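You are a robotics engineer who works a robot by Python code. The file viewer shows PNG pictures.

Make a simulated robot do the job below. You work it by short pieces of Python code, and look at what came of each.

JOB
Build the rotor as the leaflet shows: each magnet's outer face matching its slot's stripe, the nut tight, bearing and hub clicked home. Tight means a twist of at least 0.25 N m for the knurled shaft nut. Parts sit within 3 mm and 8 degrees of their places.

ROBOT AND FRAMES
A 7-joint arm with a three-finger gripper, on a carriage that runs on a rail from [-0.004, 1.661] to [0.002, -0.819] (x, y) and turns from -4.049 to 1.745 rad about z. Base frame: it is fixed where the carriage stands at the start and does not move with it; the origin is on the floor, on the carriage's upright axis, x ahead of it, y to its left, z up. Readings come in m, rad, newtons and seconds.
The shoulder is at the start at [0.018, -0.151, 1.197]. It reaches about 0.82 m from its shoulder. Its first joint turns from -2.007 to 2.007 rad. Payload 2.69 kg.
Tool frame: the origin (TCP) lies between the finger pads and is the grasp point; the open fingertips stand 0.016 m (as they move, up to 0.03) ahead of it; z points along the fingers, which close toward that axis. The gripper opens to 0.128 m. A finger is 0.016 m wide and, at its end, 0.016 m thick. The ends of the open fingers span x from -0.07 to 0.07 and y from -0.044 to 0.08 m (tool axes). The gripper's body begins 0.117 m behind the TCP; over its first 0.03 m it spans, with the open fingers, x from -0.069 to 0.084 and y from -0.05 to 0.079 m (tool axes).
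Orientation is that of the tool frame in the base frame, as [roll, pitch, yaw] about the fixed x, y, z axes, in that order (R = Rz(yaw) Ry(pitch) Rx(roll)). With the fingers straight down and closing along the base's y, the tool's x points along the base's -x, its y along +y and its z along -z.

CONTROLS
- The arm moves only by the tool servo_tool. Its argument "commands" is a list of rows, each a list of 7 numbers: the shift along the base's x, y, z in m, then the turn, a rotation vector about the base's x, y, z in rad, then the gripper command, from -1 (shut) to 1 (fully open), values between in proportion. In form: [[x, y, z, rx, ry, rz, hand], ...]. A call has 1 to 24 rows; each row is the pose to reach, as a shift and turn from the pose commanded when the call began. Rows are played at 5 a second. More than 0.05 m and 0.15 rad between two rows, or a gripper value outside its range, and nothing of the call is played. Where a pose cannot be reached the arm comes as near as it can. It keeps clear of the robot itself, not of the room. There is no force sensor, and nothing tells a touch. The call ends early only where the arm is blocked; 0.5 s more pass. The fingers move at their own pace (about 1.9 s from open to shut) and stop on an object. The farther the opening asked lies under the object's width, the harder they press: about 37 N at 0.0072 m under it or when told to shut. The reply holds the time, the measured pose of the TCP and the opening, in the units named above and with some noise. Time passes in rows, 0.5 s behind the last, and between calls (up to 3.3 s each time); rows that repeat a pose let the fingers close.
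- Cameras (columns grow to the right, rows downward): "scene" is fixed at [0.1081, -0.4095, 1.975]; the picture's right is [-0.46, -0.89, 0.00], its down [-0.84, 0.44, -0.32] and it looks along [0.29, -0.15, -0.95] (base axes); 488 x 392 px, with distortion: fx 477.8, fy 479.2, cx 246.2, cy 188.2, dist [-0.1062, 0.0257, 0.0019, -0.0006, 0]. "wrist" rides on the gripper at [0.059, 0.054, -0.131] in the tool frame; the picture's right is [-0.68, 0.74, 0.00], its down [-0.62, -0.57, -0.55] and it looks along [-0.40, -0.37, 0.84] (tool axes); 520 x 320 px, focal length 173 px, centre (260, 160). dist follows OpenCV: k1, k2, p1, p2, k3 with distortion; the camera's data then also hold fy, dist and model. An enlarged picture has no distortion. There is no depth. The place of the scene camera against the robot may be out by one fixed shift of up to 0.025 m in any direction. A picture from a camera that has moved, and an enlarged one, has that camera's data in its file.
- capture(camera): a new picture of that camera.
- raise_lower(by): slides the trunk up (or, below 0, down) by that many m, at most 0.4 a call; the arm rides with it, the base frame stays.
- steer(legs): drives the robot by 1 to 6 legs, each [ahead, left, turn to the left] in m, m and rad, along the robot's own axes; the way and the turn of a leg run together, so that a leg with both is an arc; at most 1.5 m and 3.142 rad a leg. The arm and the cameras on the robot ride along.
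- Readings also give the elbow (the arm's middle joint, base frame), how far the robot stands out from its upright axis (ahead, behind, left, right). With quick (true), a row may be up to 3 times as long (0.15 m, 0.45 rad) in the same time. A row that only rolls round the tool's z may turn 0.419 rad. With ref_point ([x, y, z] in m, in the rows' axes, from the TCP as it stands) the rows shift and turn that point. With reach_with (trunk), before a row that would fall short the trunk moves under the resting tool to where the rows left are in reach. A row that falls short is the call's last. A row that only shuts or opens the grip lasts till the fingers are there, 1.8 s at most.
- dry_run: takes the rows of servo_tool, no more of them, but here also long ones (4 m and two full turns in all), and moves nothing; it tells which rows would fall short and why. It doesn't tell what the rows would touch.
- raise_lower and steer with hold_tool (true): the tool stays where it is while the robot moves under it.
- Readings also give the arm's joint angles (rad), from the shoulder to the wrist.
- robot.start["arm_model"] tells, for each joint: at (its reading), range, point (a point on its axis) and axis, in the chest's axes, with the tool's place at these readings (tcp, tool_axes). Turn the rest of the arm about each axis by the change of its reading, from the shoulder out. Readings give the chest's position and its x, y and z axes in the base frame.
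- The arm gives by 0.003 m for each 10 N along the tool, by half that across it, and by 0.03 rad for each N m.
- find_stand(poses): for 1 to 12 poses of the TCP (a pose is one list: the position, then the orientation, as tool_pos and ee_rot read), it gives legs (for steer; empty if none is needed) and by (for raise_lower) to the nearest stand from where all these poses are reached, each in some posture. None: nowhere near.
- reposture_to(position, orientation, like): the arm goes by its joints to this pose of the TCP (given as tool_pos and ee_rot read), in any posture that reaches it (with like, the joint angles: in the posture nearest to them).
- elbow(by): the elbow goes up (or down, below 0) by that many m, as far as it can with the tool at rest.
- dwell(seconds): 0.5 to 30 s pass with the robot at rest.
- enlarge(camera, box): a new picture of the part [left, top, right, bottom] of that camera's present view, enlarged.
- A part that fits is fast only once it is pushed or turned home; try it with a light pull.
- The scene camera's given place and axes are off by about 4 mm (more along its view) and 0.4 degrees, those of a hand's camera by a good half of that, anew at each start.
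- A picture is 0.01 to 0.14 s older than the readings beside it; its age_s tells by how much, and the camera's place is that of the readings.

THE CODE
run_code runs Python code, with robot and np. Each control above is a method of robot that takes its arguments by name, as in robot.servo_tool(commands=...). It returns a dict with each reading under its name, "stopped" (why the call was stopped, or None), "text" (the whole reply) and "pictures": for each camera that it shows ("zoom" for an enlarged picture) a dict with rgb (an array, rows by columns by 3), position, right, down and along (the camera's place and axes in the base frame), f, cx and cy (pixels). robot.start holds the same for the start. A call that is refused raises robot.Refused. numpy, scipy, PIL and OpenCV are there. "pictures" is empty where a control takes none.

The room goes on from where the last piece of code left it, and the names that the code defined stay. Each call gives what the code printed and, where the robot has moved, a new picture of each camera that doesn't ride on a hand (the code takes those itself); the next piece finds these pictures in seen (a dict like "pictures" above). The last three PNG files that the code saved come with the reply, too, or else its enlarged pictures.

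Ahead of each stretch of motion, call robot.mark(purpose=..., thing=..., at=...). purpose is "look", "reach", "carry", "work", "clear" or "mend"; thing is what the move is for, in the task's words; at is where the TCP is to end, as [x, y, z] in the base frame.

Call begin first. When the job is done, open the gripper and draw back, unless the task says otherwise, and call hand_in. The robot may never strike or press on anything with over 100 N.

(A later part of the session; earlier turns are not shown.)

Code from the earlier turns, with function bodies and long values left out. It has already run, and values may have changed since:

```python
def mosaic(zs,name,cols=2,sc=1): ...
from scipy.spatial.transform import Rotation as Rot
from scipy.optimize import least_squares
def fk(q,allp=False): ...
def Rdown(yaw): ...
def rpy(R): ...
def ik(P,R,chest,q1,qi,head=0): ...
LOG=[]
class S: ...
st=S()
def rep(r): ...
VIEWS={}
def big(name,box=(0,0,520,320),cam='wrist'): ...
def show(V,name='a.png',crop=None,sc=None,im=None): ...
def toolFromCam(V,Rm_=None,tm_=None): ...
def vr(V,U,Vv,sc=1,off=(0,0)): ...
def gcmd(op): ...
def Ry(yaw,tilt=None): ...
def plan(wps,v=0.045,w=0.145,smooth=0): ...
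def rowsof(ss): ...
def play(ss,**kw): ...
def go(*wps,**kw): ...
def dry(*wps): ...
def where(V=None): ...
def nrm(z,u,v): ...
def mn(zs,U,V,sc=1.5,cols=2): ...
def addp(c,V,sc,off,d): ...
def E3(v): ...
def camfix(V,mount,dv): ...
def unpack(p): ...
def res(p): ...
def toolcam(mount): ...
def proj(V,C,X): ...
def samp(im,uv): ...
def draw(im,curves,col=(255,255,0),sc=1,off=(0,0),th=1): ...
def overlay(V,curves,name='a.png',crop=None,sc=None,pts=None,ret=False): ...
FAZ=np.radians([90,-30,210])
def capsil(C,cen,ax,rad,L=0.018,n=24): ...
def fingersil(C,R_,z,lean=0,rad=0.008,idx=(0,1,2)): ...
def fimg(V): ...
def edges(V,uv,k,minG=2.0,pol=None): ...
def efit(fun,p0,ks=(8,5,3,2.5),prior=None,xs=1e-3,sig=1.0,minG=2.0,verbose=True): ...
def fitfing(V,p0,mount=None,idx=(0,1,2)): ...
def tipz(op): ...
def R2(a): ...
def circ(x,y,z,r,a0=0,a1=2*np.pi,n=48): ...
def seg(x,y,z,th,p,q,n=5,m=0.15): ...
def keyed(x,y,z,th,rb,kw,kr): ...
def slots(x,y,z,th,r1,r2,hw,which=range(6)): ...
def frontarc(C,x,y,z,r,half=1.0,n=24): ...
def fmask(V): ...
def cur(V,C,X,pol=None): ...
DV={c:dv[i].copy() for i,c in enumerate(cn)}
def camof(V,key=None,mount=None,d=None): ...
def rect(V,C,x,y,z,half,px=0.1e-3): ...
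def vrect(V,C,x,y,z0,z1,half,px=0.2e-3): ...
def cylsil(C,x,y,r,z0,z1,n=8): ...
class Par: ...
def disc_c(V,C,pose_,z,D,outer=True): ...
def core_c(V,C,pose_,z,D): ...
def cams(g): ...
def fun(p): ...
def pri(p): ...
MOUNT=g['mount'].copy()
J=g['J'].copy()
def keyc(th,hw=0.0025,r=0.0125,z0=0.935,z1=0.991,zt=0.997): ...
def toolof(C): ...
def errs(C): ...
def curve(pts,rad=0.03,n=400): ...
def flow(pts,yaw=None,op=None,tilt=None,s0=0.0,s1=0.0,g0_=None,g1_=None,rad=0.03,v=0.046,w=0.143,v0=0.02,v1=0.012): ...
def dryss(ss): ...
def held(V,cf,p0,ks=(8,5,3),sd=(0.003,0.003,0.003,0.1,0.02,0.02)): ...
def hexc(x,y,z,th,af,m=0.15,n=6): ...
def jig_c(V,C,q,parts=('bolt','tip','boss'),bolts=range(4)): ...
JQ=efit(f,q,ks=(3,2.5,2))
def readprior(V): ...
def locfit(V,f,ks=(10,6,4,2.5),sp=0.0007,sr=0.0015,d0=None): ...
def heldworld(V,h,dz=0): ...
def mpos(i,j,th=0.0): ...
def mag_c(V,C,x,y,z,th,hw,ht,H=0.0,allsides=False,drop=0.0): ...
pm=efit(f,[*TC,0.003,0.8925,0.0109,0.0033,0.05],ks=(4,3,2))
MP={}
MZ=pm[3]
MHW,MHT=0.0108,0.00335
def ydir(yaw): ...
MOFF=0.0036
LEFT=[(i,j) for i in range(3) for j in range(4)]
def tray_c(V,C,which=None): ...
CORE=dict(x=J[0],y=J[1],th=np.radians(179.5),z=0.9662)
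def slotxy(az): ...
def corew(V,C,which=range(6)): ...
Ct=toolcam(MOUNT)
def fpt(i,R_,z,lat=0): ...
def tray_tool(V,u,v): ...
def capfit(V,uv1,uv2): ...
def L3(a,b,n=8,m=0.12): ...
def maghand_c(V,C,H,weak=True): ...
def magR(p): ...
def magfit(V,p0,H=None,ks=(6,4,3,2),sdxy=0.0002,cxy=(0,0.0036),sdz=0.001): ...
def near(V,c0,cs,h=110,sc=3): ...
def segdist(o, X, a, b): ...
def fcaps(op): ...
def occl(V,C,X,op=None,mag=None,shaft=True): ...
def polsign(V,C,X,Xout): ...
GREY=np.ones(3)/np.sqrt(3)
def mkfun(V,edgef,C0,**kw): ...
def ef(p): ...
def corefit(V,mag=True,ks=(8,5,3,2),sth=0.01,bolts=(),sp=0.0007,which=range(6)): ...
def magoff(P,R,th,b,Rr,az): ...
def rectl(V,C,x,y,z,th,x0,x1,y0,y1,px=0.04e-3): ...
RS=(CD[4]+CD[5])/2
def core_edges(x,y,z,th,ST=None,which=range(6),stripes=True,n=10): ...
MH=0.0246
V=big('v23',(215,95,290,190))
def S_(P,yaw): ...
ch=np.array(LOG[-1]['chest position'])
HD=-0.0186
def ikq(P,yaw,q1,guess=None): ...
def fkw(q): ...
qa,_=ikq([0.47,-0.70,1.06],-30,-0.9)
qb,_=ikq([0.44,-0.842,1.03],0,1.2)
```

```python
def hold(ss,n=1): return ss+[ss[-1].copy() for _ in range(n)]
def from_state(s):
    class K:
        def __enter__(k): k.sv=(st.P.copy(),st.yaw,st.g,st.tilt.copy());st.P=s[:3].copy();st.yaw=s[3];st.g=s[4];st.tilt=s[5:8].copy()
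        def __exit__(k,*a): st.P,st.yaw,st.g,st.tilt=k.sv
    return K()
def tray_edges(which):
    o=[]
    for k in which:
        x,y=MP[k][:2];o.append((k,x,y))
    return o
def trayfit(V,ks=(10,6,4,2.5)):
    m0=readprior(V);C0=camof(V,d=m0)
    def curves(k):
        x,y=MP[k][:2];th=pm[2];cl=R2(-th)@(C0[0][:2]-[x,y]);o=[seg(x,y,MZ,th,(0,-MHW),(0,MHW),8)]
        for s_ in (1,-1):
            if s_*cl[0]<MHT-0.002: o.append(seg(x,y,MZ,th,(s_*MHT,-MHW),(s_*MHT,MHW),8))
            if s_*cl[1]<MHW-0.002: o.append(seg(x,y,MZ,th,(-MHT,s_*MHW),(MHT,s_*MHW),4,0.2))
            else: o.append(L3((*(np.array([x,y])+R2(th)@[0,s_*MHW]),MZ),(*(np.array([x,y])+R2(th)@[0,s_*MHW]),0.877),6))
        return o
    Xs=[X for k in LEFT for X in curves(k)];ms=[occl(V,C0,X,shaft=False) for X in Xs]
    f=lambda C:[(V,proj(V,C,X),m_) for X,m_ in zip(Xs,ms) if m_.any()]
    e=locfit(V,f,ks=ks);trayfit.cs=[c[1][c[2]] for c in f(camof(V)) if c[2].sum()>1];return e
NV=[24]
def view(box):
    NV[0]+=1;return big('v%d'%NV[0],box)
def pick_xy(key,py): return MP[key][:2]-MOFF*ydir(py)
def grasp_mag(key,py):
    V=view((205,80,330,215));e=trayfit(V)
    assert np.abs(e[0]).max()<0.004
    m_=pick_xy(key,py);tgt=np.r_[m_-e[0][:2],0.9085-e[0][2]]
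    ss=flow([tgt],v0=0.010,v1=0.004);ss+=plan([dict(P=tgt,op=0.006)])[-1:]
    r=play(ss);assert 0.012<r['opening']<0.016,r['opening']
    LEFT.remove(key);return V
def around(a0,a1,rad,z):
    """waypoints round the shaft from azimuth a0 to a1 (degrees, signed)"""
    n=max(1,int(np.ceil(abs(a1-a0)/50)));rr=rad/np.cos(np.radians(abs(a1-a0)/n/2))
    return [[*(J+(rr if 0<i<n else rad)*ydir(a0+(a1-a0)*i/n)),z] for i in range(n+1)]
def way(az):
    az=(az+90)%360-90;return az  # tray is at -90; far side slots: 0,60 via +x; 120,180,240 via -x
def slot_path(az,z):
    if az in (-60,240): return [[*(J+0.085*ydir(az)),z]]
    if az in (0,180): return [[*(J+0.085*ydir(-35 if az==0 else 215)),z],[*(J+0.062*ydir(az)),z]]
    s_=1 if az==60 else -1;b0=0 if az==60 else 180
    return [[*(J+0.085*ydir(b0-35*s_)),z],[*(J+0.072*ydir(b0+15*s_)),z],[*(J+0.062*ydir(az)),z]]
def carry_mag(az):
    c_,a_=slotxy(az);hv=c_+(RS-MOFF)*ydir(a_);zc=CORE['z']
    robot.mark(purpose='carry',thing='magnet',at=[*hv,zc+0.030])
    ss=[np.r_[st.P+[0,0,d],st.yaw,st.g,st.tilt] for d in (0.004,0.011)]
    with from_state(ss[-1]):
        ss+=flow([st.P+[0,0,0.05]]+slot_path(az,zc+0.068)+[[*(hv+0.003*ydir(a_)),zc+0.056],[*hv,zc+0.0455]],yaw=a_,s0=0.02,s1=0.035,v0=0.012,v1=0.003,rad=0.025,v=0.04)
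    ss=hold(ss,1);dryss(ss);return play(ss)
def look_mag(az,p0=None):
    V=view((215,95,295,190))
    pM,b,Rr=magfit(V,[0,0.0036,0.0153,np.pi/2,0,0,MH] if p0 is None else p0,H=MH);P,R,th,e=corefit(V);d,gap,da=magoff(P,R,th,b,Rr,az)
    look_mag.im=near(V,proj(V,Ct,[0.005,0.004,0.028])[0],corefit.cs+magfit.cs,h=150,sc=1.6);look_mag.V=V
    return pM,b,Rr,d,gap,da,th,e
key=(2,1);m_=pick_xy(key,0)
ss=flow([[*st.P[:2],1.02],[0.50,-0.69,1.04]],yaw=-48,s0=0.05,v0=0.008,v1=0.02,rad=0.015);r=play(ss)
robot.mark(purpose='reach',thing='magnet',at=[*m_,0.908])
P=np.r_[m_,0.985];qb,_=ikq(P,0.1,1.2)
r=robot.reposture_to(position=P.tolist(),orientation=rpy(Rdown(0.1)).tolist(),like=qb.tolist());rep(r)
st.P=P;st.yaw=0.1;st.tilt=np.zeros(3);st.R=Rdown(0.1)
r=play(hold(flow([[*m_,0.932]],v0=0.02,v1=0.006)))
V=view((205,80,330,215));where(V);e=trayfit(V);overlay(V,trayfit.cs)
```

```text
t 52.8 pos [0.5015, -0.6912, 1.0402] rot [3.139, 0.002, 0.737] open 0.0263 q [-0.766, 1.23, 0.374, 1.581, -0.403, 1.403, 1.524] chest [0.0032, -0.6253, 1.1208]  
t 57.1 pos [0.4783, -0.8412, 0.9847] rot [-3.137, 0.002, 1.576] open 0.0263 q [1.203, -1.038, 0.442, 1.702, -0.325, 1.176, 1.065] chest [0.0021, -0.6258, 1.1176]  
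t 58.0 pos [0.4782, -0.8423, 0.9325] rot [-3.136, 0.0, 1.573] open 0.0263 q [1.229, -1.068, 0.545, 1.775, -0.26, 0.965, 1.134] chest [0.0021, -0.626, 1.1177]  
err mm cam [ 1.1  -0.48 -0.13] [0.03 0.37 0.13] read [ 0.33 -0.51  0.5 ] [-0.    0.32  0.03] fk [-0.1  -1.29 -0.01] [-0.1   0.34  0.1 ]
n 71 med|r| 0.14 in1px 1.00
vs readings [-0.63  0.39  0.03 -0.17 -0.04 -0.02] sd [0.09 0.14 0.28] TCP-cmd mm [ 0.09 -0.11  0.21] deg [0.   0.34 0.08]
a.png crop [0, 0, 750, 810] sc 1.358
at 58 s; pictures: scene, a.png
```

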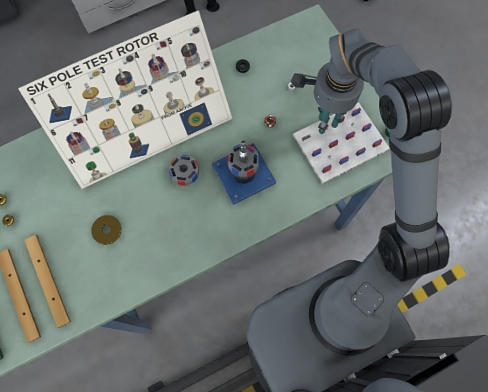

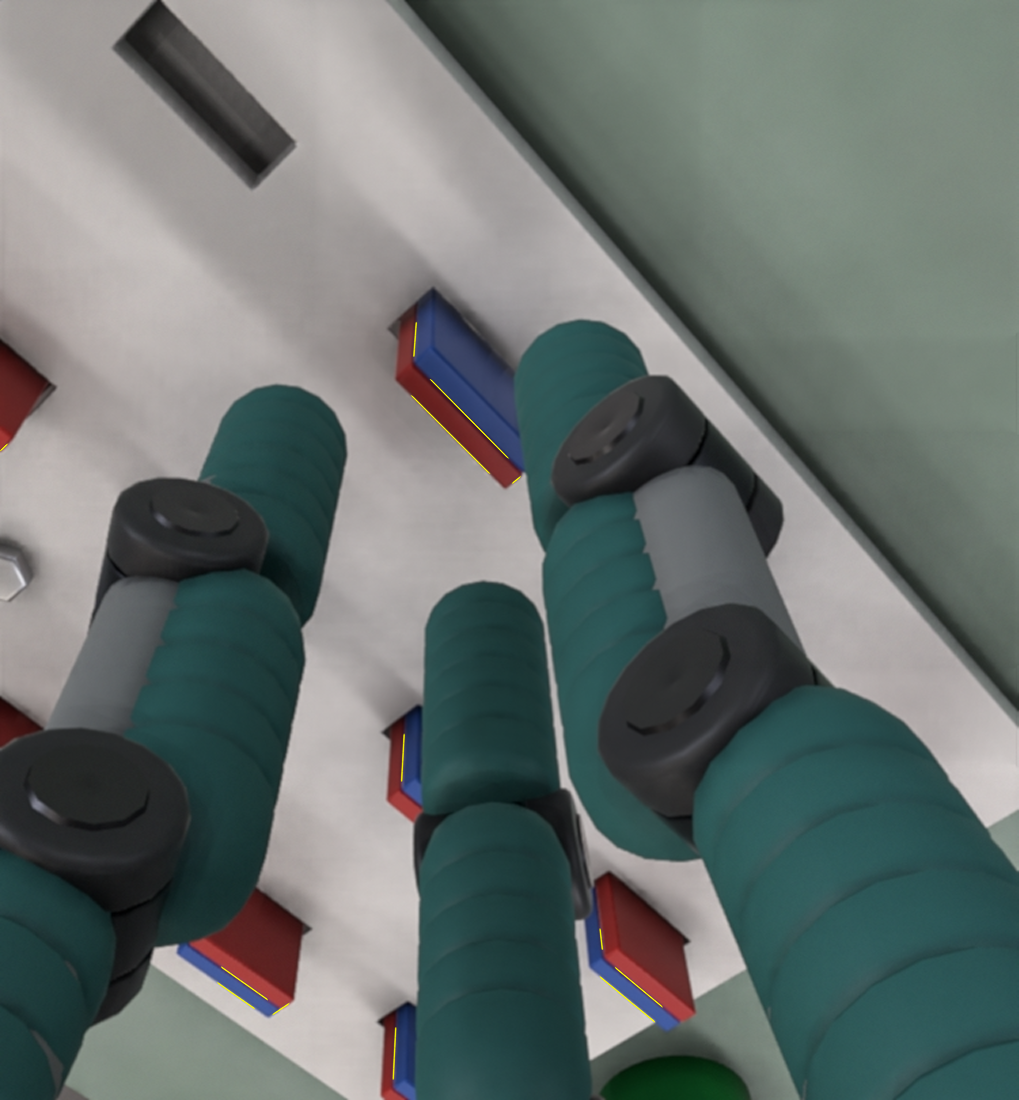

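```python
grasp_mag((2,1),0)
r=carry_mag(0)
pM,b,Rr,d,gap,da,th,e=look_mag(0)
overlay(look_mag.V,corefit.cs+magfit.cs)
```

```text
n 71 med|r| 0.14 in1px 1.00
vs readings [-0.63  0.39  0.03 -0.17 -0.04 -0.02] sd [0.09 0.14 0.28] TCP-cmd mm [ 0.09 -0.11  0.21] deg [0.   0.34 0.08]
t 59.8 pos [0.4796, -0.8423, 0.9075] rot [-3.14, -0.001, 1.572] open 0.0132 q [1.239, -1.08, 0.599, 1.798, -0.229, 0.869, 1.168] chest [0.002, -0.6258, 1.1176]  
t 62.8 pos [0.4976, -0.6081, 1.0122] rot [-3.142, 0.004, 1.554] open 0.0103 q [0.838, -1.25, 0.375, 1.691, -0.356, 1.267, 1.628] chest [0.0021, -0.6259, 1.1181]  
n 27 med|r| 0.24 in1px 0.78
top [-0.01  3.56 14.42] th,tilts [90.31  0.15 -0.22] H 24.6 bottom [-0.1   3.5  39.02] sd [ 0.2   0.17  0.46 10.79  5.16 11.69  1.  ]
n 99 med|r| 0.22 in1px 1.00
vs readings [-0.97 -0.2  -0.17 -0.02  0.17  0.06] sd [0.13 0.1  0.27] core az 179.09 TCP-cmd [ 2.33 -0.8   0.09] [-0.22  0.03 -0.05]
bottom off slot: radial 2.23 tang -0.99  xy [ 2.21 -1.02] gap 6.57 dyaw -0.30 up [0.0031 0.0075 1.    ]
a.png crop [0, 0, 520, 570] sc 1.93
at 63 s; pictures: scene, a.png
```

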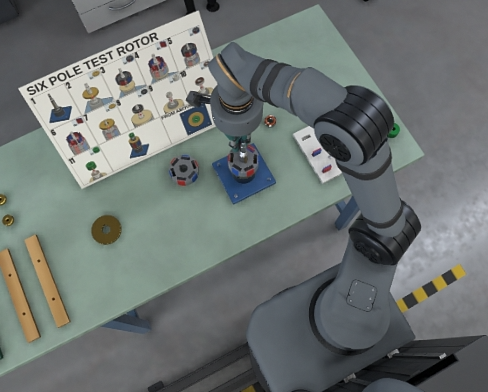

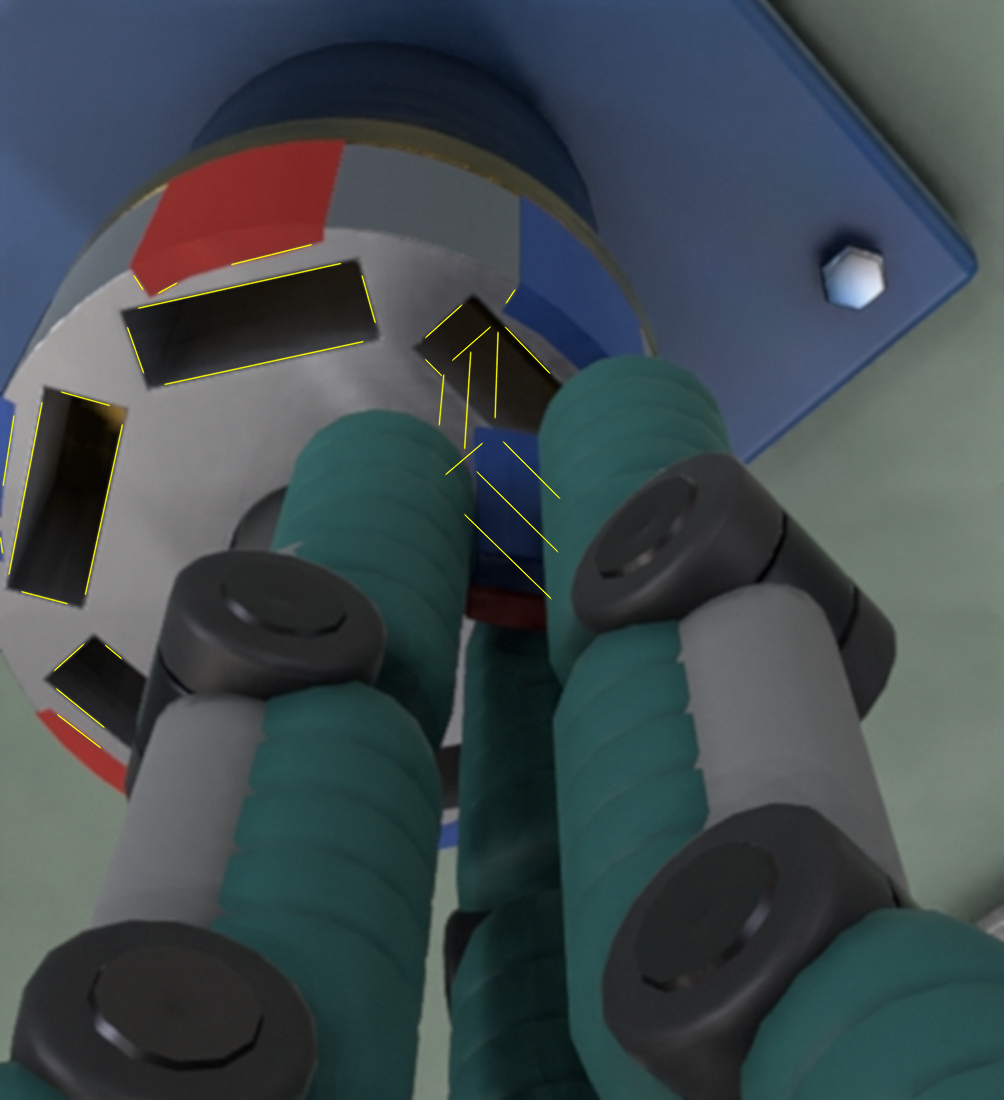

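```python
V=view((215,110,302,190));Vm=V
def boxc(p,H=MH):
    Rr=magR(p);w,t=MHW,MHT;o=[]
    for z in (0,-H): o.append(np.array([[t,w,z],[t,-w,z],[-t,-w,z],[-t,w,z],[t,w,z]]))
    o.append(np.array([[0,w,0],[0,-w,0]]))
    for a in (t,-t):
        for c in (w,-w): o.append(np.array([[a,c,0],[a,c,-H]]))
    return [proj(V,Ct,x@Rr.T+p[:3]) for x in o]
u=np.array([np.cos(FAZ[1]),np.sin(FAZ[1])]);c=-u*0.0056
p=np.array([c[0],c[1],0.0155,np.radians(60),0,0])
V2_=dict(V);V2_['rgb']=(255*(V['rgb']/255.)**0.6).astype(np.uint8)
c0=proj(V,Ct,[0,0,0.025])[0]
mosaic([near(V2_,c0,[],h=100,sc=3.5),near(V2_,c0,boxc(p),h=100,sc=3.5)],'a.png',2)
pf,cs=fitfing(V,[0.0127,0.020,0.025,0.008],idx=(0,1));print(pf*1e3)
for i in (0,1): print(fitfing(V,[0.0127,0.020,0.025,0.008],idx=(i,))[0]*1e3)
```

```text
n 73 med|r| 0.33 in1px 0.89
[12.4874 19.8443 24.6185  7.8856]
n 36 med|r| 0.21 in1px 0.94
[12.4674 20.1279 29.3777  7.8749]
n 37 med|r| 0.22 in1px 0.95
[12.4701 19.6759 19.9163  7.8966]
at 63 s; pictures: a.png
```

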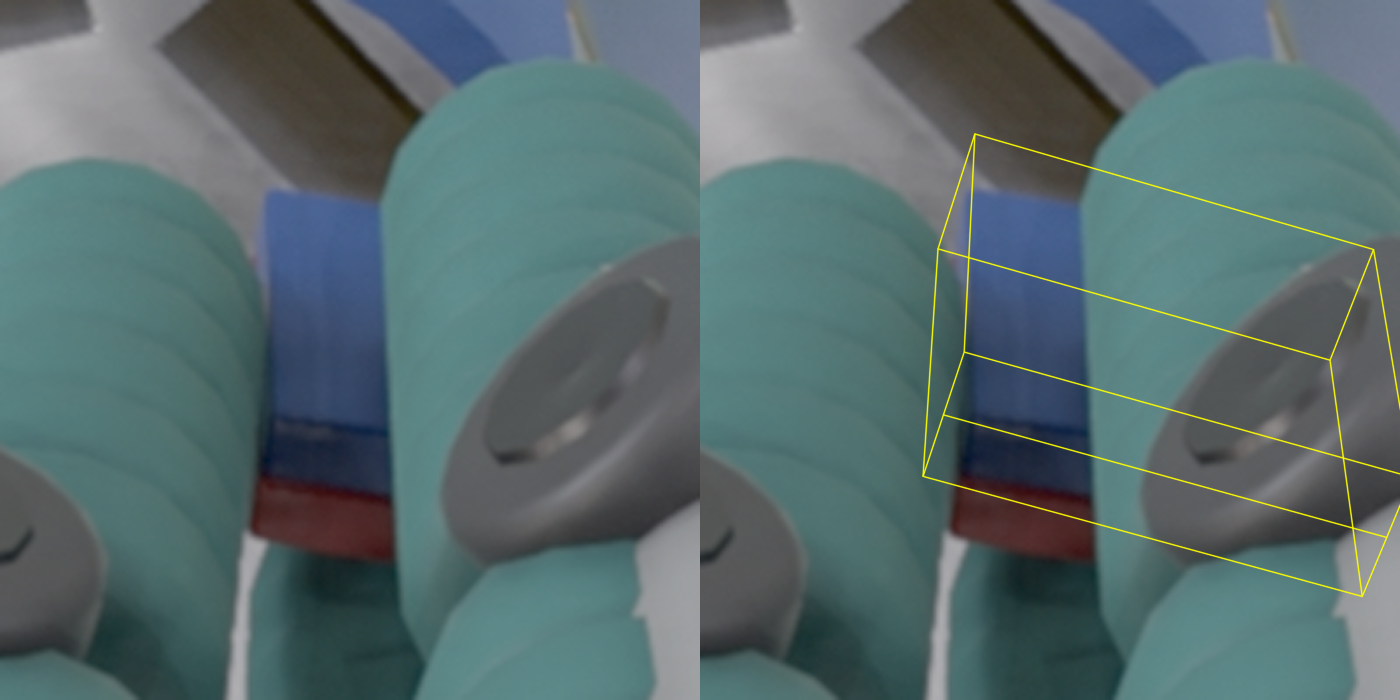

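```python
V=Vm
def pt(U,Vv): return np.array([int(max(0,c0[0]-100))+U/3.5,int(max(0,c0[1]-100))+Vv/3.5])
w,t,H=MHW,MHT,MH
obs=[((t,w,-H),(t,-w,-H),[(272,190),(378,203)]),((t,w,0),(t,w,-H),[(265,200),(270,400)]),((t,w,0),(t,-w,0),[(280,418),(382,434)]),((0,w,0),(0,-w,0),[(268,478),(388,496)]),((-t,w,0),(-t,-w,0),[(256,532),(388,559)]),((-t,w,0),(t,w,0),[(252,525),(262,480)])]
def sidepose(q):
    n=np.array([np.cos(np.radians(60)+q[4]),np.sin(np.radians(60)+q[4]),0]);up=np.array([0,0,-1.]);wd=np.cross(up,n)
    Rr=np.array([n,wd,up]).T@E3([q[2],q[5],0])
    top=np.array([*(-u*0.0056),0.0203])+wd*q[0]+n*q[3]+Rr[:,2]*q[1]
    return top,Rr
def rs(q):
    top,Rr=sidepose(q);r=[]
    for a,b_,ps in obs:
        uv=proj(V,Ct,np.array([a,b_])@Rr.T+top);d=uv[1]-uv[0];n=np.array([d[1],-d[0]])/np.linalg.norm(d)
        r+=[(pt(*p_)-uv[0])@n/0.7 for p_ in ps]
    return np.r_[r,q[3]/0.0002,q[4]/0.02,q[5]/0.02]
s=least_squares(rs,[0,0.005,0,0,0,0],x_scale=1e-3);q=s.x;print(q[[0,1,3]]*1e3,np.degrees(q[[2,4,5]]),s.fun.round(1),np.sqrt(np.diag(np.linalg.inv(s.jac.T@s.jac)))*1e3)
top,Rr=sidepose(q);print(top*1e3,Rr)
def boxR(V,top,Rr):
    o=[np.array([[t,w,z],[t,-w,z],[-t,-w,z],[-t,w,z],[t,w,z]]) for z in (0,-H)]+[np.array([[0,w,0],[0,-w,0]])]+[np.array([[a,c,0],[a,c,-H]]) for a in (t,-t) for c in (w,-w)]
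    return [proj(V,Ct,x@Rr.T+top) for x in o]
mosaic([near(V2_,c0,boxR(V,top,Rr),h=100,sc=3.5)],'a.png',1)
Sx=big('sx',(200,110,290,200),'scene');show(Sx,'b.png',sc=2)
```

```text
[-0.7939  7.8114 -0.2086] [ 2.5653 -4.8587  0.5283] [-1.9  0.7 -0.4  2.2 -2.5 -1.8 -0.4  0.7  3.6  1.7 -1.  -0.8 -1.  -4.2  0.5] [ 0.0884  0.4287  6.8311  0.1959 11.6909  4.8297]
[-5.8661  3.3415 12.4968] [[ 0.5717  0.8199 -0.0315]
 [ 0.8204 -0.5708  0.0331]
 [ 0.0092 -0.0448 -0.999 ]]
b.png scale 2 (539, 541, 3)
at 63 s; pictures: a.png, b.png
```

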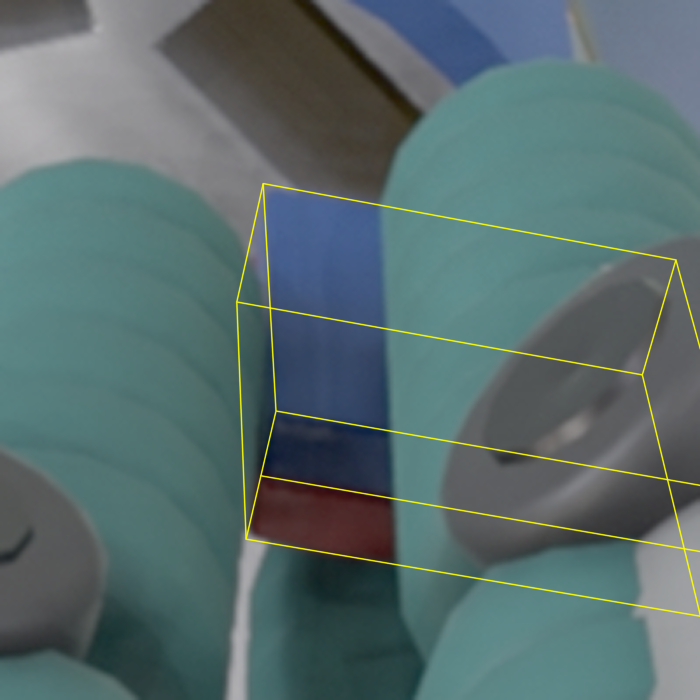

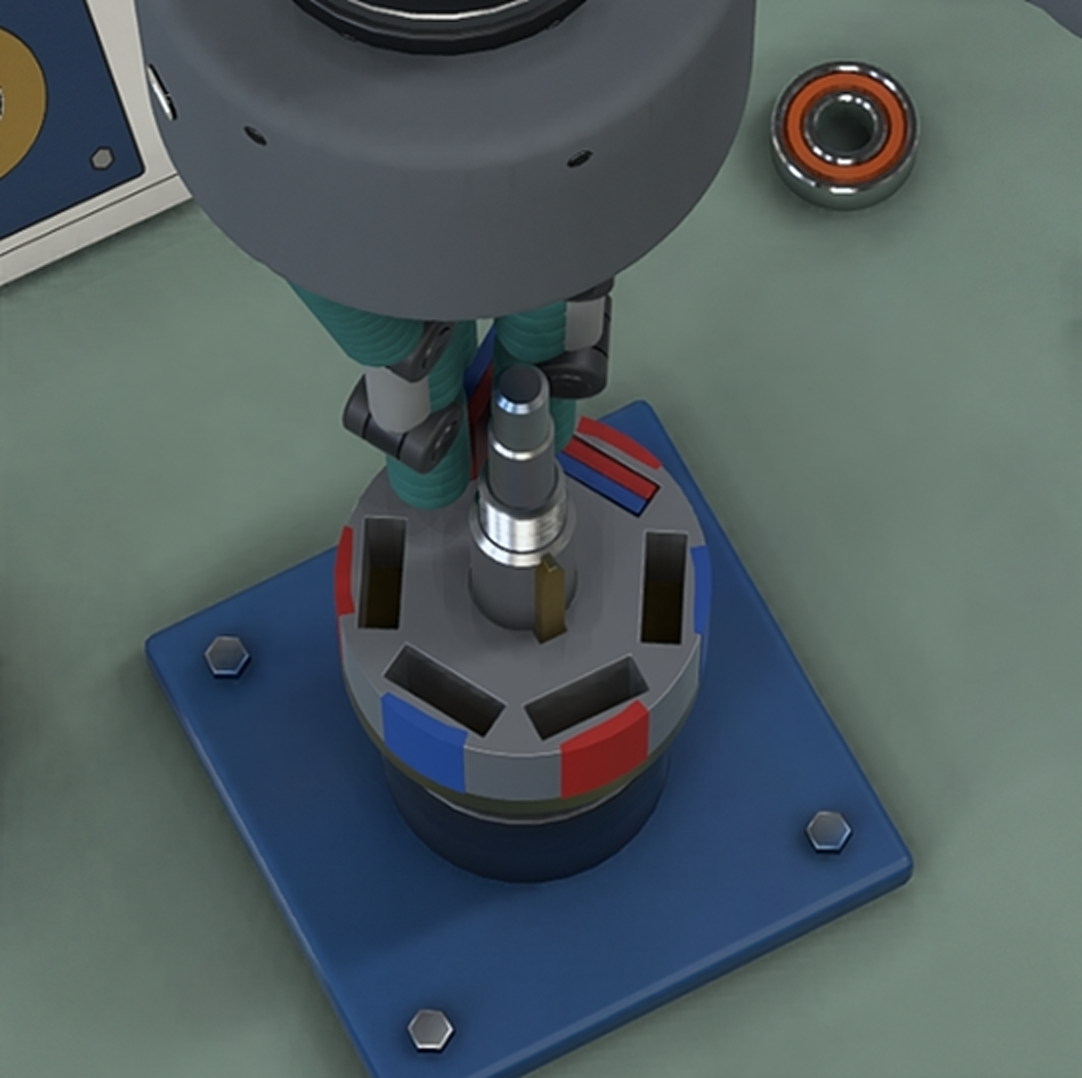

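```python
DV['sx']=DV['s'];Csx=camof(Sx)
P,R,th,e=corefit(Vm,mag=False)
Sg=dict(Sx);Sg['rgb']=(255*(Sx['rgb']/255.)**0.6).astype(np.uint8)
def boxS(top,Rr):
    o=[np.array([[t,w,z],[t,-w,z],[-t,-w,z],[-t,w,z],[t,w,z]]) for z in (0,-H)]+[np.array([[0,w,-H],[0,w,0],[0,-w,0]])]+[np.array([[a,c,0],[a,c,-H]]) for a in (t,-t) for c in (w,-w)]
    return [proj(Sx,Csx,(x@Rr.T+top)@R.T+P) for x in o]
def rs(q,sd=(0.0004,0.15,0.05)):
    top,Rr=sidepose(q);r=[]
    for a,b_,ps in obs:
        uv=proj(V,Ct,np.array([a,b_])@Rr.T+top);d=uv[1]-uv[0];n=np.array([d[1],-d[0]])/np.linalg.norm(d)
        r+=[(pt(*p_)-uv[0])@n/0.7 for p_ in ps]
    return np.r_[r,q[3]/sd[0],q[4]/sd[1],q[5]/sd[2]]
for ph in (-0.5,0,0.5):
    s=least_squares(rs,[0,0.005,ph,0,0,0],x_scale=1e-3);q=s.x;print(q[[0,1,3]]*1e3,np.degrees(q[[2,4,5]]),s.fun.round(1),np.sqrt(np.diag(np.linalg.inv(s.jac.T@s.jac)))*1e3)
top,Rr=sidepose(q)
cs0=np.array([242,200])
jc=[c[1] for c in jig_c(Sx,Csx,JQ,('tip',))]
mosaic([near(Sg,cs0,[],h=60,sc=5.8),near(Sg,cs0,boxS(top,Rr)+jc,h=60,sc=5.8),near(V2_,c0,[],h=100,sc=3.48),near(V2_,c0,boxR(V,top,Rr),h=100,sc=3.48)],'a.png',2)
```

```text
n 110 med|r| 0.25 in1px 1.00
vs readings [-0.94 -0.19 -0.15  0.    0.21  0.06] sd [0.11 0.1  0.25] core az 179.07 TCP-cmd [ 2.36 -0.79  0.11] [-0.22  0.03 -0.05]
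[-0.9988  6.5506 -0.608 ] [ 2.0585 -7.1143  0.2344] [-1.   0.2  0.1  0.9 -1.6 -2.1  0.2 -0.2  3.9  0.4 -0.2 -0.8 -1.5 -0.8  0.1] [ 0.0976  0.7505  7.0175  0.3752 14.686   5.506 ]
[-0.9988  6.5506 -0.608 ] [ 2.0585 -7.1143  0.2344] [-1.   0.2  0.1  0.9 -1.6 -2.1  0.2 -0.2  3.9  0.4 -0.2 -0.8 -1.5 -0.8  0.1] [ 0.0976  0.7505  7.0175  0.3752 14.686   5.506 ]
[-0.9988  6.5506 -0.608 ] [ 2.0585 -7.1143  0.2344] [-1.   0.2  0.1  0.9 -1.6 -2.1  0.2 -0.2  3.9  0.4 -0.2 -0.8 -1.5 -0.8  0.1] [ 0.0976  0.7505  7.0175  0.3752 14.686   5.506 ]
at 63 s; pictures: a.png
```

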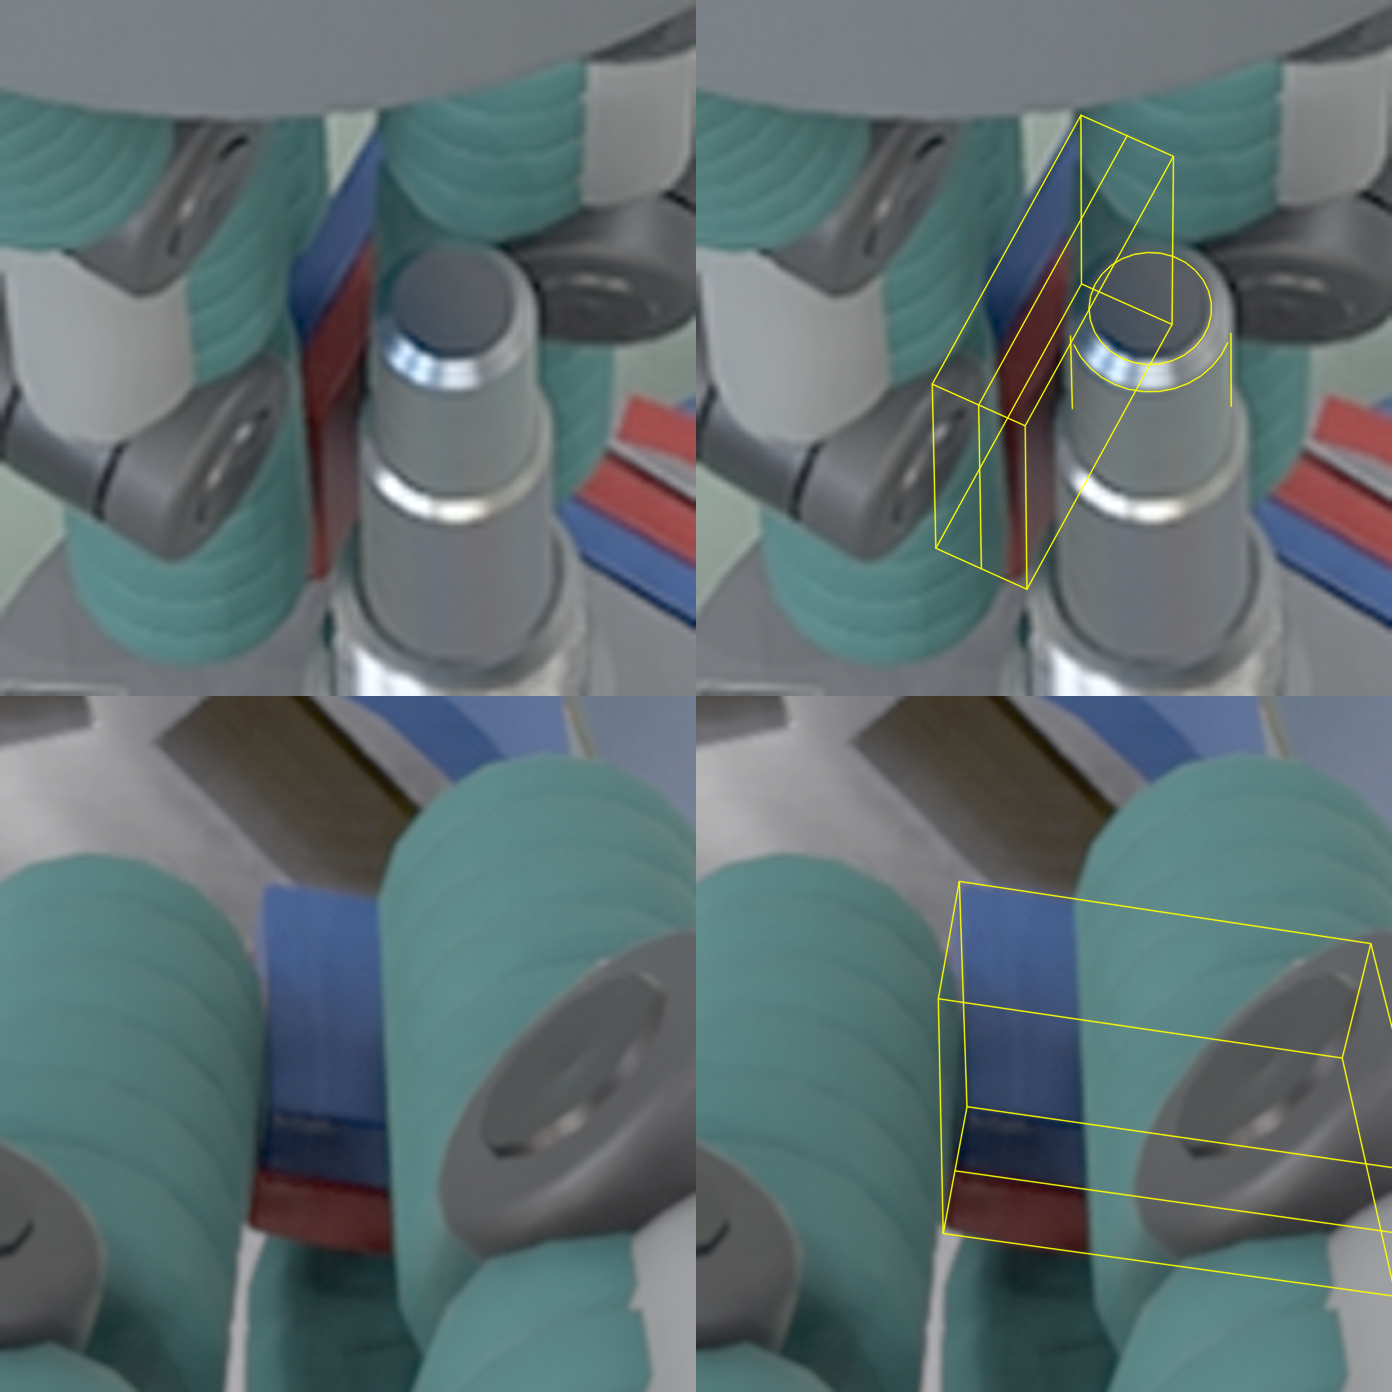

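```python
ds=efit(lambda d:jig_c(Sx,camof(Sx,d=DV['s']+np.r_[0,0,0,d]),JQ,('bolt','tip'),(0,2,3)),np.zeros(3),ks=(3,2),prior=lambda d:d/0.001);print(ds*1e3);DV['sx']=DV['s']+np.r_[0,0,0,ds];Csx=camof(Sx)
def side_edges(V):
    return [L3((t,w,-H),(t,w-0.0055,-H),6),L3((t,w,-0.004),(t,w,-H),8),L3((0,w,0),(0,w-0.0055,0),6)]
def fside(q):
    top,Rr=sidepose(q)
    o=[(Vm,proj(Vm,Ct,X@Rr.T+top)) for X in side_edges(Vm)]
    XS=[L3((t,-0.001,0),(t,-w+0.002,0),6),L3((0,0.005,0),(0,-0.003,0),6),L3((-t,w,-H),(-t,w-0.005,-H),4),L3((-t,w,-0.002),(-t,w,-H),6),L3((-t,w,0),(-t,w-0.005,0),4)]
    return o+[(Sx,proj(Sx,Csx,(X@Rr.T+top)@R.T+P)) for X in XS]
q2=efit(fside,q,ks=(2.5,2),prior=lambda q:np.r_[(q[3]+0.0007)/0.0002,q[5]/0.02],minG=0.8);print(q2[[0,1,3]]*1e3,np.degrees(q2[[2,4,5]]),efit.sd*1e3)
topS,RrS=sidepose(q2);bS=topS-RrS[:,2]*H;print(topS*1e3,bS*1e3)
cs=fside(q2)
mosaic([near(Sg,cs0,[c[1] for c in cs if c[0] is Sx],h=60,sc=5.8),near(V2_,c0,[c[1] for c in cs if c[0] is Vm],h=100,sc=3.48)],'a.png',2)
# tray slot size
def tslot(k,z,ht,hw,n=8):
    x,y=MP[k][:2];th=pm[2];W=lambda a,b:np.r_[np.array([x,y])+R2(th)@np.array([a,b]),z]
    return [(seg(x,y,z,th,(s_*ht,-hw),(s_*ht,hw),n,0.08),W(s_*(ht+0.002),0),GREY) for s_ in (1,-1)]+[(seg(x,y,z,th,(-ht,s_*hw),(ht,s_*hw),5,0.2),W(0,s_*(hw+0.002)),GREY) for s_ in (1,-1)]
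V=VIEWS['v25'];C=camof(V);f=mkfun(V,lambda p:tslot((2,0),*([0.8757,0.0039,0.0114] if p is None else p)),C,shaft=False)
TS=efit(lambda p:f(p,C),[0.8757,0.0039,0.0114],ks=(5,3,2));print(TS*1e3,efit.sd*1e3)
```

```text
n 84 med|r| 0.34 in1px 0.89
[ 0.0855  0.0633 -0.2068]
n 46 med|r| 0.25 in1px 0.91
[-1.0967  6.8007 -0.4254] [ 3.0435 -6.356   0.3317] [ 0.1263  0.2167 12.756   0.0841 13.7213  5.2068]
[-6.2526  3.3533 13.509 ] [-5.2851  2.4644 38.0739]
n 26 med|r| 0.23 in1px 1.00
[875.7586   4.3464  11.971 ] [0.1799 0.0495 0.0806]
at 63 s; pictures: a.png
```

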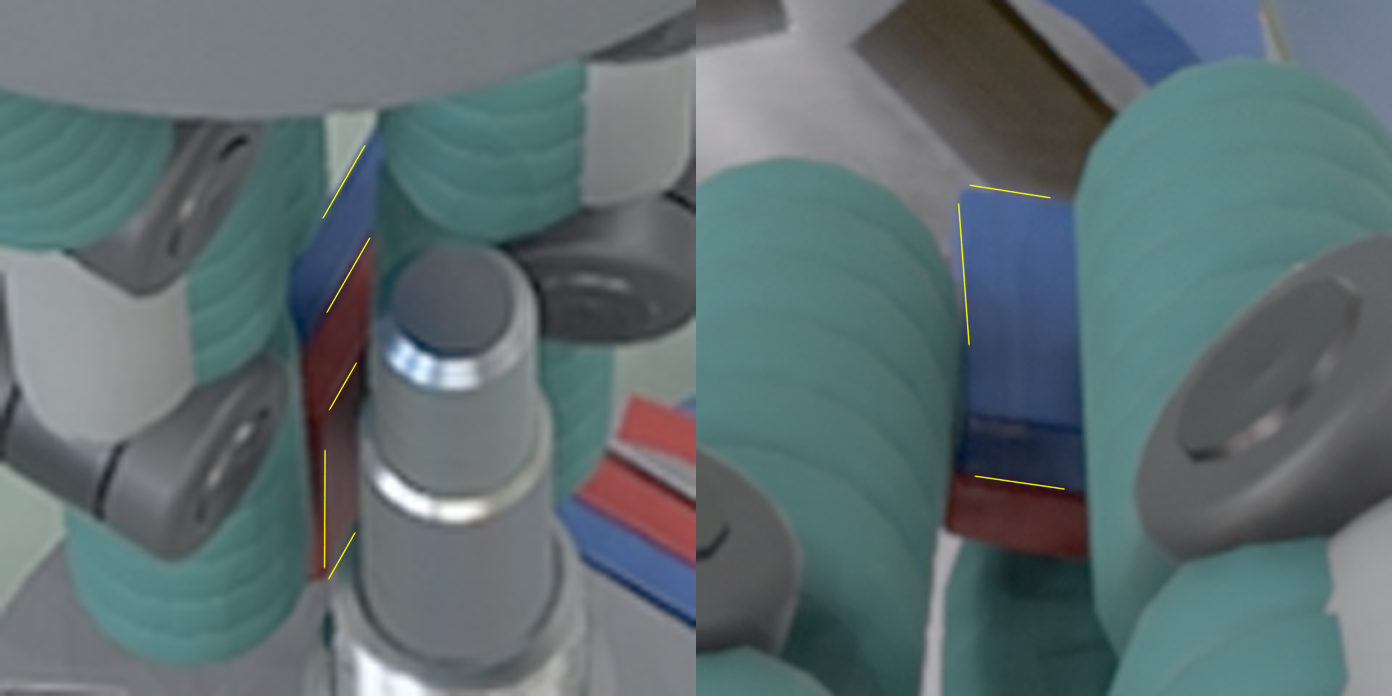

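```python
key=(2,0);yawS=np.degrees(pm[2])-(90-(60+np.degrees(q2[4])))
tg=np.r_[MP[key][:2],TS[0]+0.004]-Rdown(yawS)@bS;print(yawS,tg)
robot.mark(purpose='mend',thing='magnet that turned in the fingers',at=[*tg[:2],0.908])
ss=flow([[*(st.P[:2]+[0.004,0]),1.022],[*(J+0.062*ydir(0)),1.03],[*(J+0.085*ydir(-35)),1.03],[*tg[:2],0.98],tg],yaw=yawS,s0=0.06,s1=0.03,v0=0.006,v1=0.004,rad=0.025,v=0.04)
ss=hold(ss);dryss(ss);r=play(ss)
EMPTY=[(2,0),(2,1)]
def trayfit(V,ks=(10,6,4,2.5),mag=None):
    m0=readprior(V);C0=camof(V,d=m0)
    def curves(k):
        x,y=MP[k][:2];th=pm[2];cl=R2(-th)@(C0[0][:2]-[x,y]);o=[seg(x,y,MZ,th,(0,-MHW),(0,MHW),8)]
        for s_ in (1,-1):
            if s_*cl[0]<MHT-0.002: o.append(seg(x,y,MZ,th,(s_*MHT,-MHW),(s_*MHT,MHW),8))
            if s_*cl[1]<MHW-0.002: o.append(seg(x,y,MZ,th,(-MHT,s_*MHW),(MHT,s_*MHW),4,0.2))
            else: o.append(L3((*(np.array([x,y])+R2(th)@[0,s_*MHW]),MZ),(*(np.array([x,y])+R2(th)@[0,s_*MHW]),0.877),6))
        return [(X,None,None) for X in o]
    E=[c for k in LEFT for c in curves(k)]+[c for k in EMPTY for c in tslot(k,*TS)]
    f=mkfun(V,lambda p:E,C0,shaft=False,mag=mag)
    e=locfit(V,lambda C:f(None,C),ks=ks);trayfit.cs=[c[1][c[2]] for c in f(None,camof(V)) if c[2].sum()>1];return e
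V=view((175,70,330,215));where(V);e=trayfit(V,mag=True)
P_,R_=toolof(camof(V));bw=P_+R_@bS;print('off',(bw[:2]-MP[key][:2])*1e3,'gap',(bw[2]-TS[0])*1e3)
overlay(V,trayfit.cs+[proj(V,Ct,X@RrS.T+topS) for X in side_edges(V)])
```

```text
-36.23940197405654 [ 0.4825 -0.7863  0.9178]
t 65.2 pos [0.4827, -0.7864, 0.9154] rot [-3.139, -0.003, 0.939] open 0.0103 q [1.169, -1.147, 0.548, 1.85, -0.22, 0.866, 1.929] chest [0.0021, -0.626, 1.1176]  
err mm cam [-1.15 -0.61 -2.64] [0.36 0.18 0.13] read [ 0.24 -0.13 -2.43] [0.23 0.02 0.04] fk [ 1.24  0.26 -1.19] [0.28 0.   0.07]
n 42 med|r| 0.11 in1px 1.00
vs readings [0.76 0.38 0.43 0.32 0.43 0.08] sd [0.16 0.16 0.26] TCP-cmd mm [ 0.31 -0.   -2.1 ] deg [0.31 0.12 0.09]
off [0.2362 0.203 ] gap 1.871421106486304
a.png crop [0, 0, 930, 870] sc 1.264
at 65 s; pictures: scene, a.png
```

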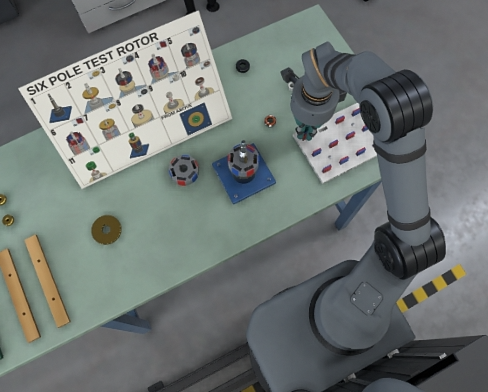

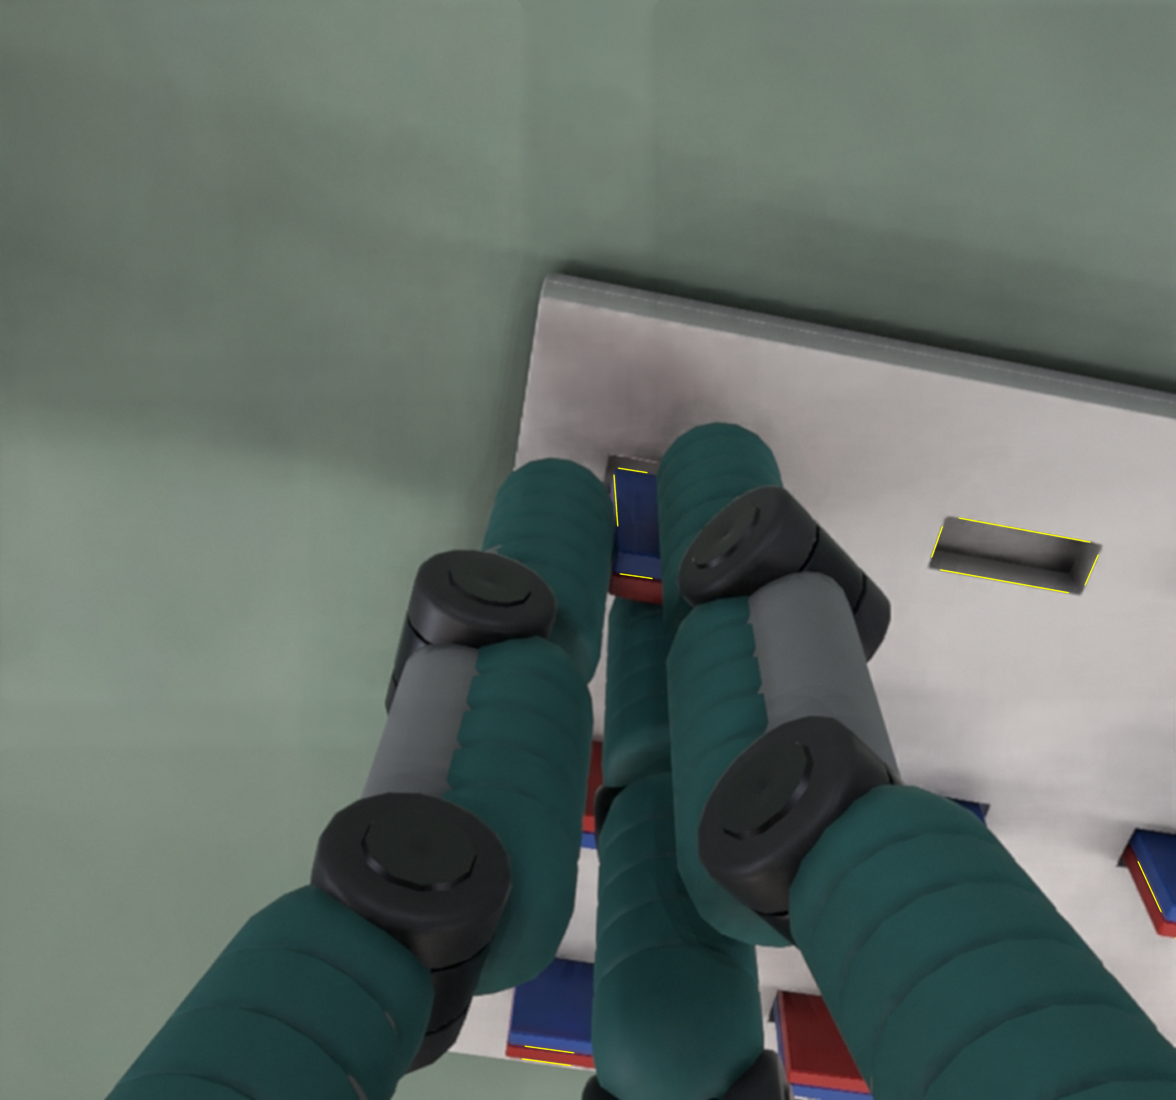

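```python
r=go(dict(d=[-0.0002,-0.0002,-0.003],n=2),dict(d=[0,0,-0.0058],n=2))
V=view((175,70,330,215));where(V);e=trayfit(V,mag=True)
P_,R_=toolof(camof(V));bw=P_+R_@bS;print('off',(bw[:2]-MP[key][:2])*1e3,'gap',(bw[2]-TS[0])*1e3)
c1=proj(V,Ct,[0,0,0.025])[0]
mosaic([near(V,c1,[proj(V,Ct,X@RrS.T+topS) for X in side_edges(V)]+[proj(V,camof(V),c[0]) for c in tslot(key,*TS)],h=100,sc=3.5)],'a.png',1)
# clearance while turning the open fingers round the standing magnet
def clear(xy,yaw,op):
    o=[]
    for a in (0,120,240):
        f=xy+(op/2+0.0075)*ydir(yaw+a)-MP[key][:2];o.append(np.linalg.norm(np.maximum(np.abs(f)-[MHT,MHW],0))-0.008)
    return min(o)
print([round(clear(st.P[:2]+(pick_xy(key,0)-st.P[:2])*s,st.yaw*(1-s),0.026)*1e3,1) for s in np.linspace(0,1,6)])
```

```text
t 66.4 pos [0.4823, -0.7868, 0.908] rot [-3.139, -0.003, 0.939] open 0.0103 q [1.175, -1.15, 0.564, 1.859, -0.211, 0.836, 1.936] chest [0.0019, -0.6261, 1.1176]  
err mm cam [-0.8  -1.07  0.06] [0.34 0.02 0.13] read [ 0.04 -0.33 -1.03] [0.23 0.02 0.04] fk [ 0.29 -1.02  0.2 ] [ 0.29 -0.02 -0.04]
n 39 med|r| 0.13 in1px 1.00
vs readings [ 0.06  0.77  0.22  0.33  0.31 -0.04] sd [0.14 0.14 0.23] TCP-cmd mm [-0.32  0.06 -0.27] deg [0.3  0.04 0.08]
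off [-0.5389  0.0558] gap -5.094909961924077
[np.float64(6.1), np.float64(6.1), np.float64(4.8), np.float64(3.8), np.float64(3.7), np.float64(4.6)]
at 66 s; pictures: scene, a.png
```

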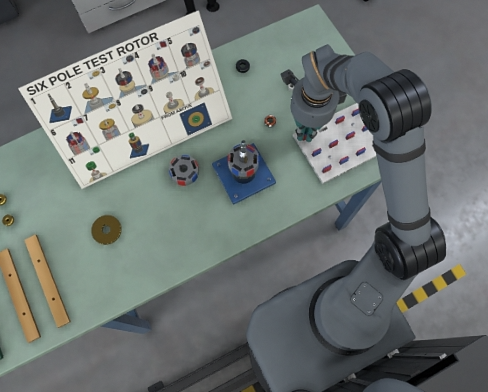

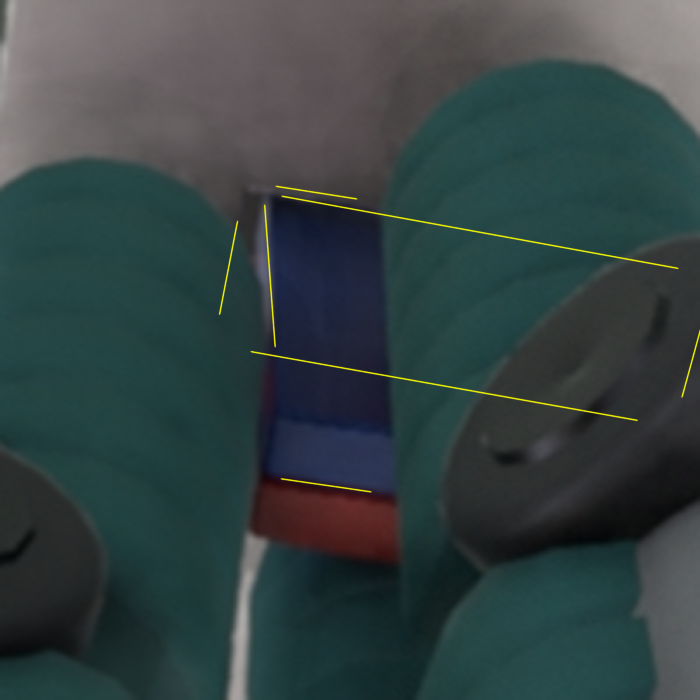

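```python
r=go(dict(op=0.026))
V=view((215,110,302,190));c1=proj(V,Ct,[0,0,0.025])[0];im0=near(V,c1,[],h=150,sc=2.3)
m_=pick_xy(key,0)
r=go(dict(P=[*m_,0.9087],yaw=0.1),dict(n=1))
def stand_c(V,C,H=0.0174):
    w,t=MHW,MHT
    cs=[L3((0,w,0),(0,-w+0.003,0),12),L3((-t,w,0),(-t,-w,0),12),L3((0,w,0),(0,w,-H),10,0.1),L3((-t,w,0),(-t,w,-H),8),L3((t,w,0),(t,0.0,0),6),L3((-t,-w,0),(0,-w,0),3,0.3),L3((-t,w,0),(t,w,0),5,0.2)]
    return cs
def standfit(V,zprior=0.0154,ks=(8,5,3,2),sdz=0.0004,p0=None):
    """magnet standing in the tray, in the tool frame"""
    Ct=toolcam(MOUNT);p0=np.array([0,MOFF,zprior,np.pi/2,0,0]) if p0 is None else p0
    Xs=stand_c(V,None);Cw=camof(V,d=readprior(V));P_,R_=toolof(Cw)
    ms=[occl(V,Cw,(X@magR(p0).T+p0[:3])@R_.T+P_,shaft=False) for X in Xs]
    f=lambda p:[(V,proj(V,Ct,X@magR(p).T+p[:3]),m_) for X,m_ in zip(Xs,ms) if m_.any()]
    p=efit(f,p0,ks=ks,prior=lambda p:(p-p0)/np.array([0.002,0.002,sdz,0.05,0.006,0.006]),minG=1.0)
    print('standing top',(p[:3]*1e3).round(2),np.degrees(p[3:]).round(2),'sd',(efit.sd*1e3).round(2));standfit.cs=[c[1][c[2]] for c in f(p) if c[2].sum()>1];return p
V=view((175,70,330,215));where(V);e=trayfit(V)
P_,R_=toolof(camof(V));print('model magnet in tool',R_.T@(np.r_[MP[key][:2],MZ]-P_)*1e3)
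p=standfit(V,P_[2]-MZ)
c1=proj(V,Ct,[0,0,0.025])[0]
mosaic([im0,near(V,c1,standfit.cs+[proj(V,camof(V),c[0]) for c in tslot(key,*TS)],h=150,sc=2.3)],'a.png',2)
```

```text
t 67.2 pos [0.4824, -0.7869, 0.908] rot [-3.139, -0.003, 0.939] open 0.0265 q [1.175, -1.15, 0.564, 1.859, -0.211, 0.836, 1.936] chest [0.002, -0.626, 1.1176]  
t 68.7 pos [0.4784, -0.7917, 0.9083] rot [3.139, -0.002, 1.576] open 0.0265 q [1.182, -1.147, 0.555, 1.88, -0.211, 0.819, 1.297] chest [0.0022, -0.6261, 1.1176]  
err mm cam [ 0.89 -0.95 -1.92] [ 0.12 -0.05  0.21] read [ 0.68  0.29 -0.4 ] [ 0.12 -0.15  0.2 ] fk [ 0.62 -0.24 -0.12] [ 0.1  -0.13  0.15]
n 20 med|r| 0.17 in1px 0.80
vs readings [ 0.91  0.56 -0.99  0.21 -0.33  0.48] sd [0.17 0.12 0.34] TCP-cmd mm [ 1.7   0.23 -2.15] deg [ 0.13 -0.12  0.23]
model magnet in tool [-0.269   1.8723 13.4131]
n 55 med|r| 0.21 in1px 0.87
standing top [ 0.57  3.86 13.47] [92.06 -0.04 -0.04] sd [0.15 0.14 0.37 6.66 5.37 5.4 ]
at 69 s; pictures: scene, a.png
```

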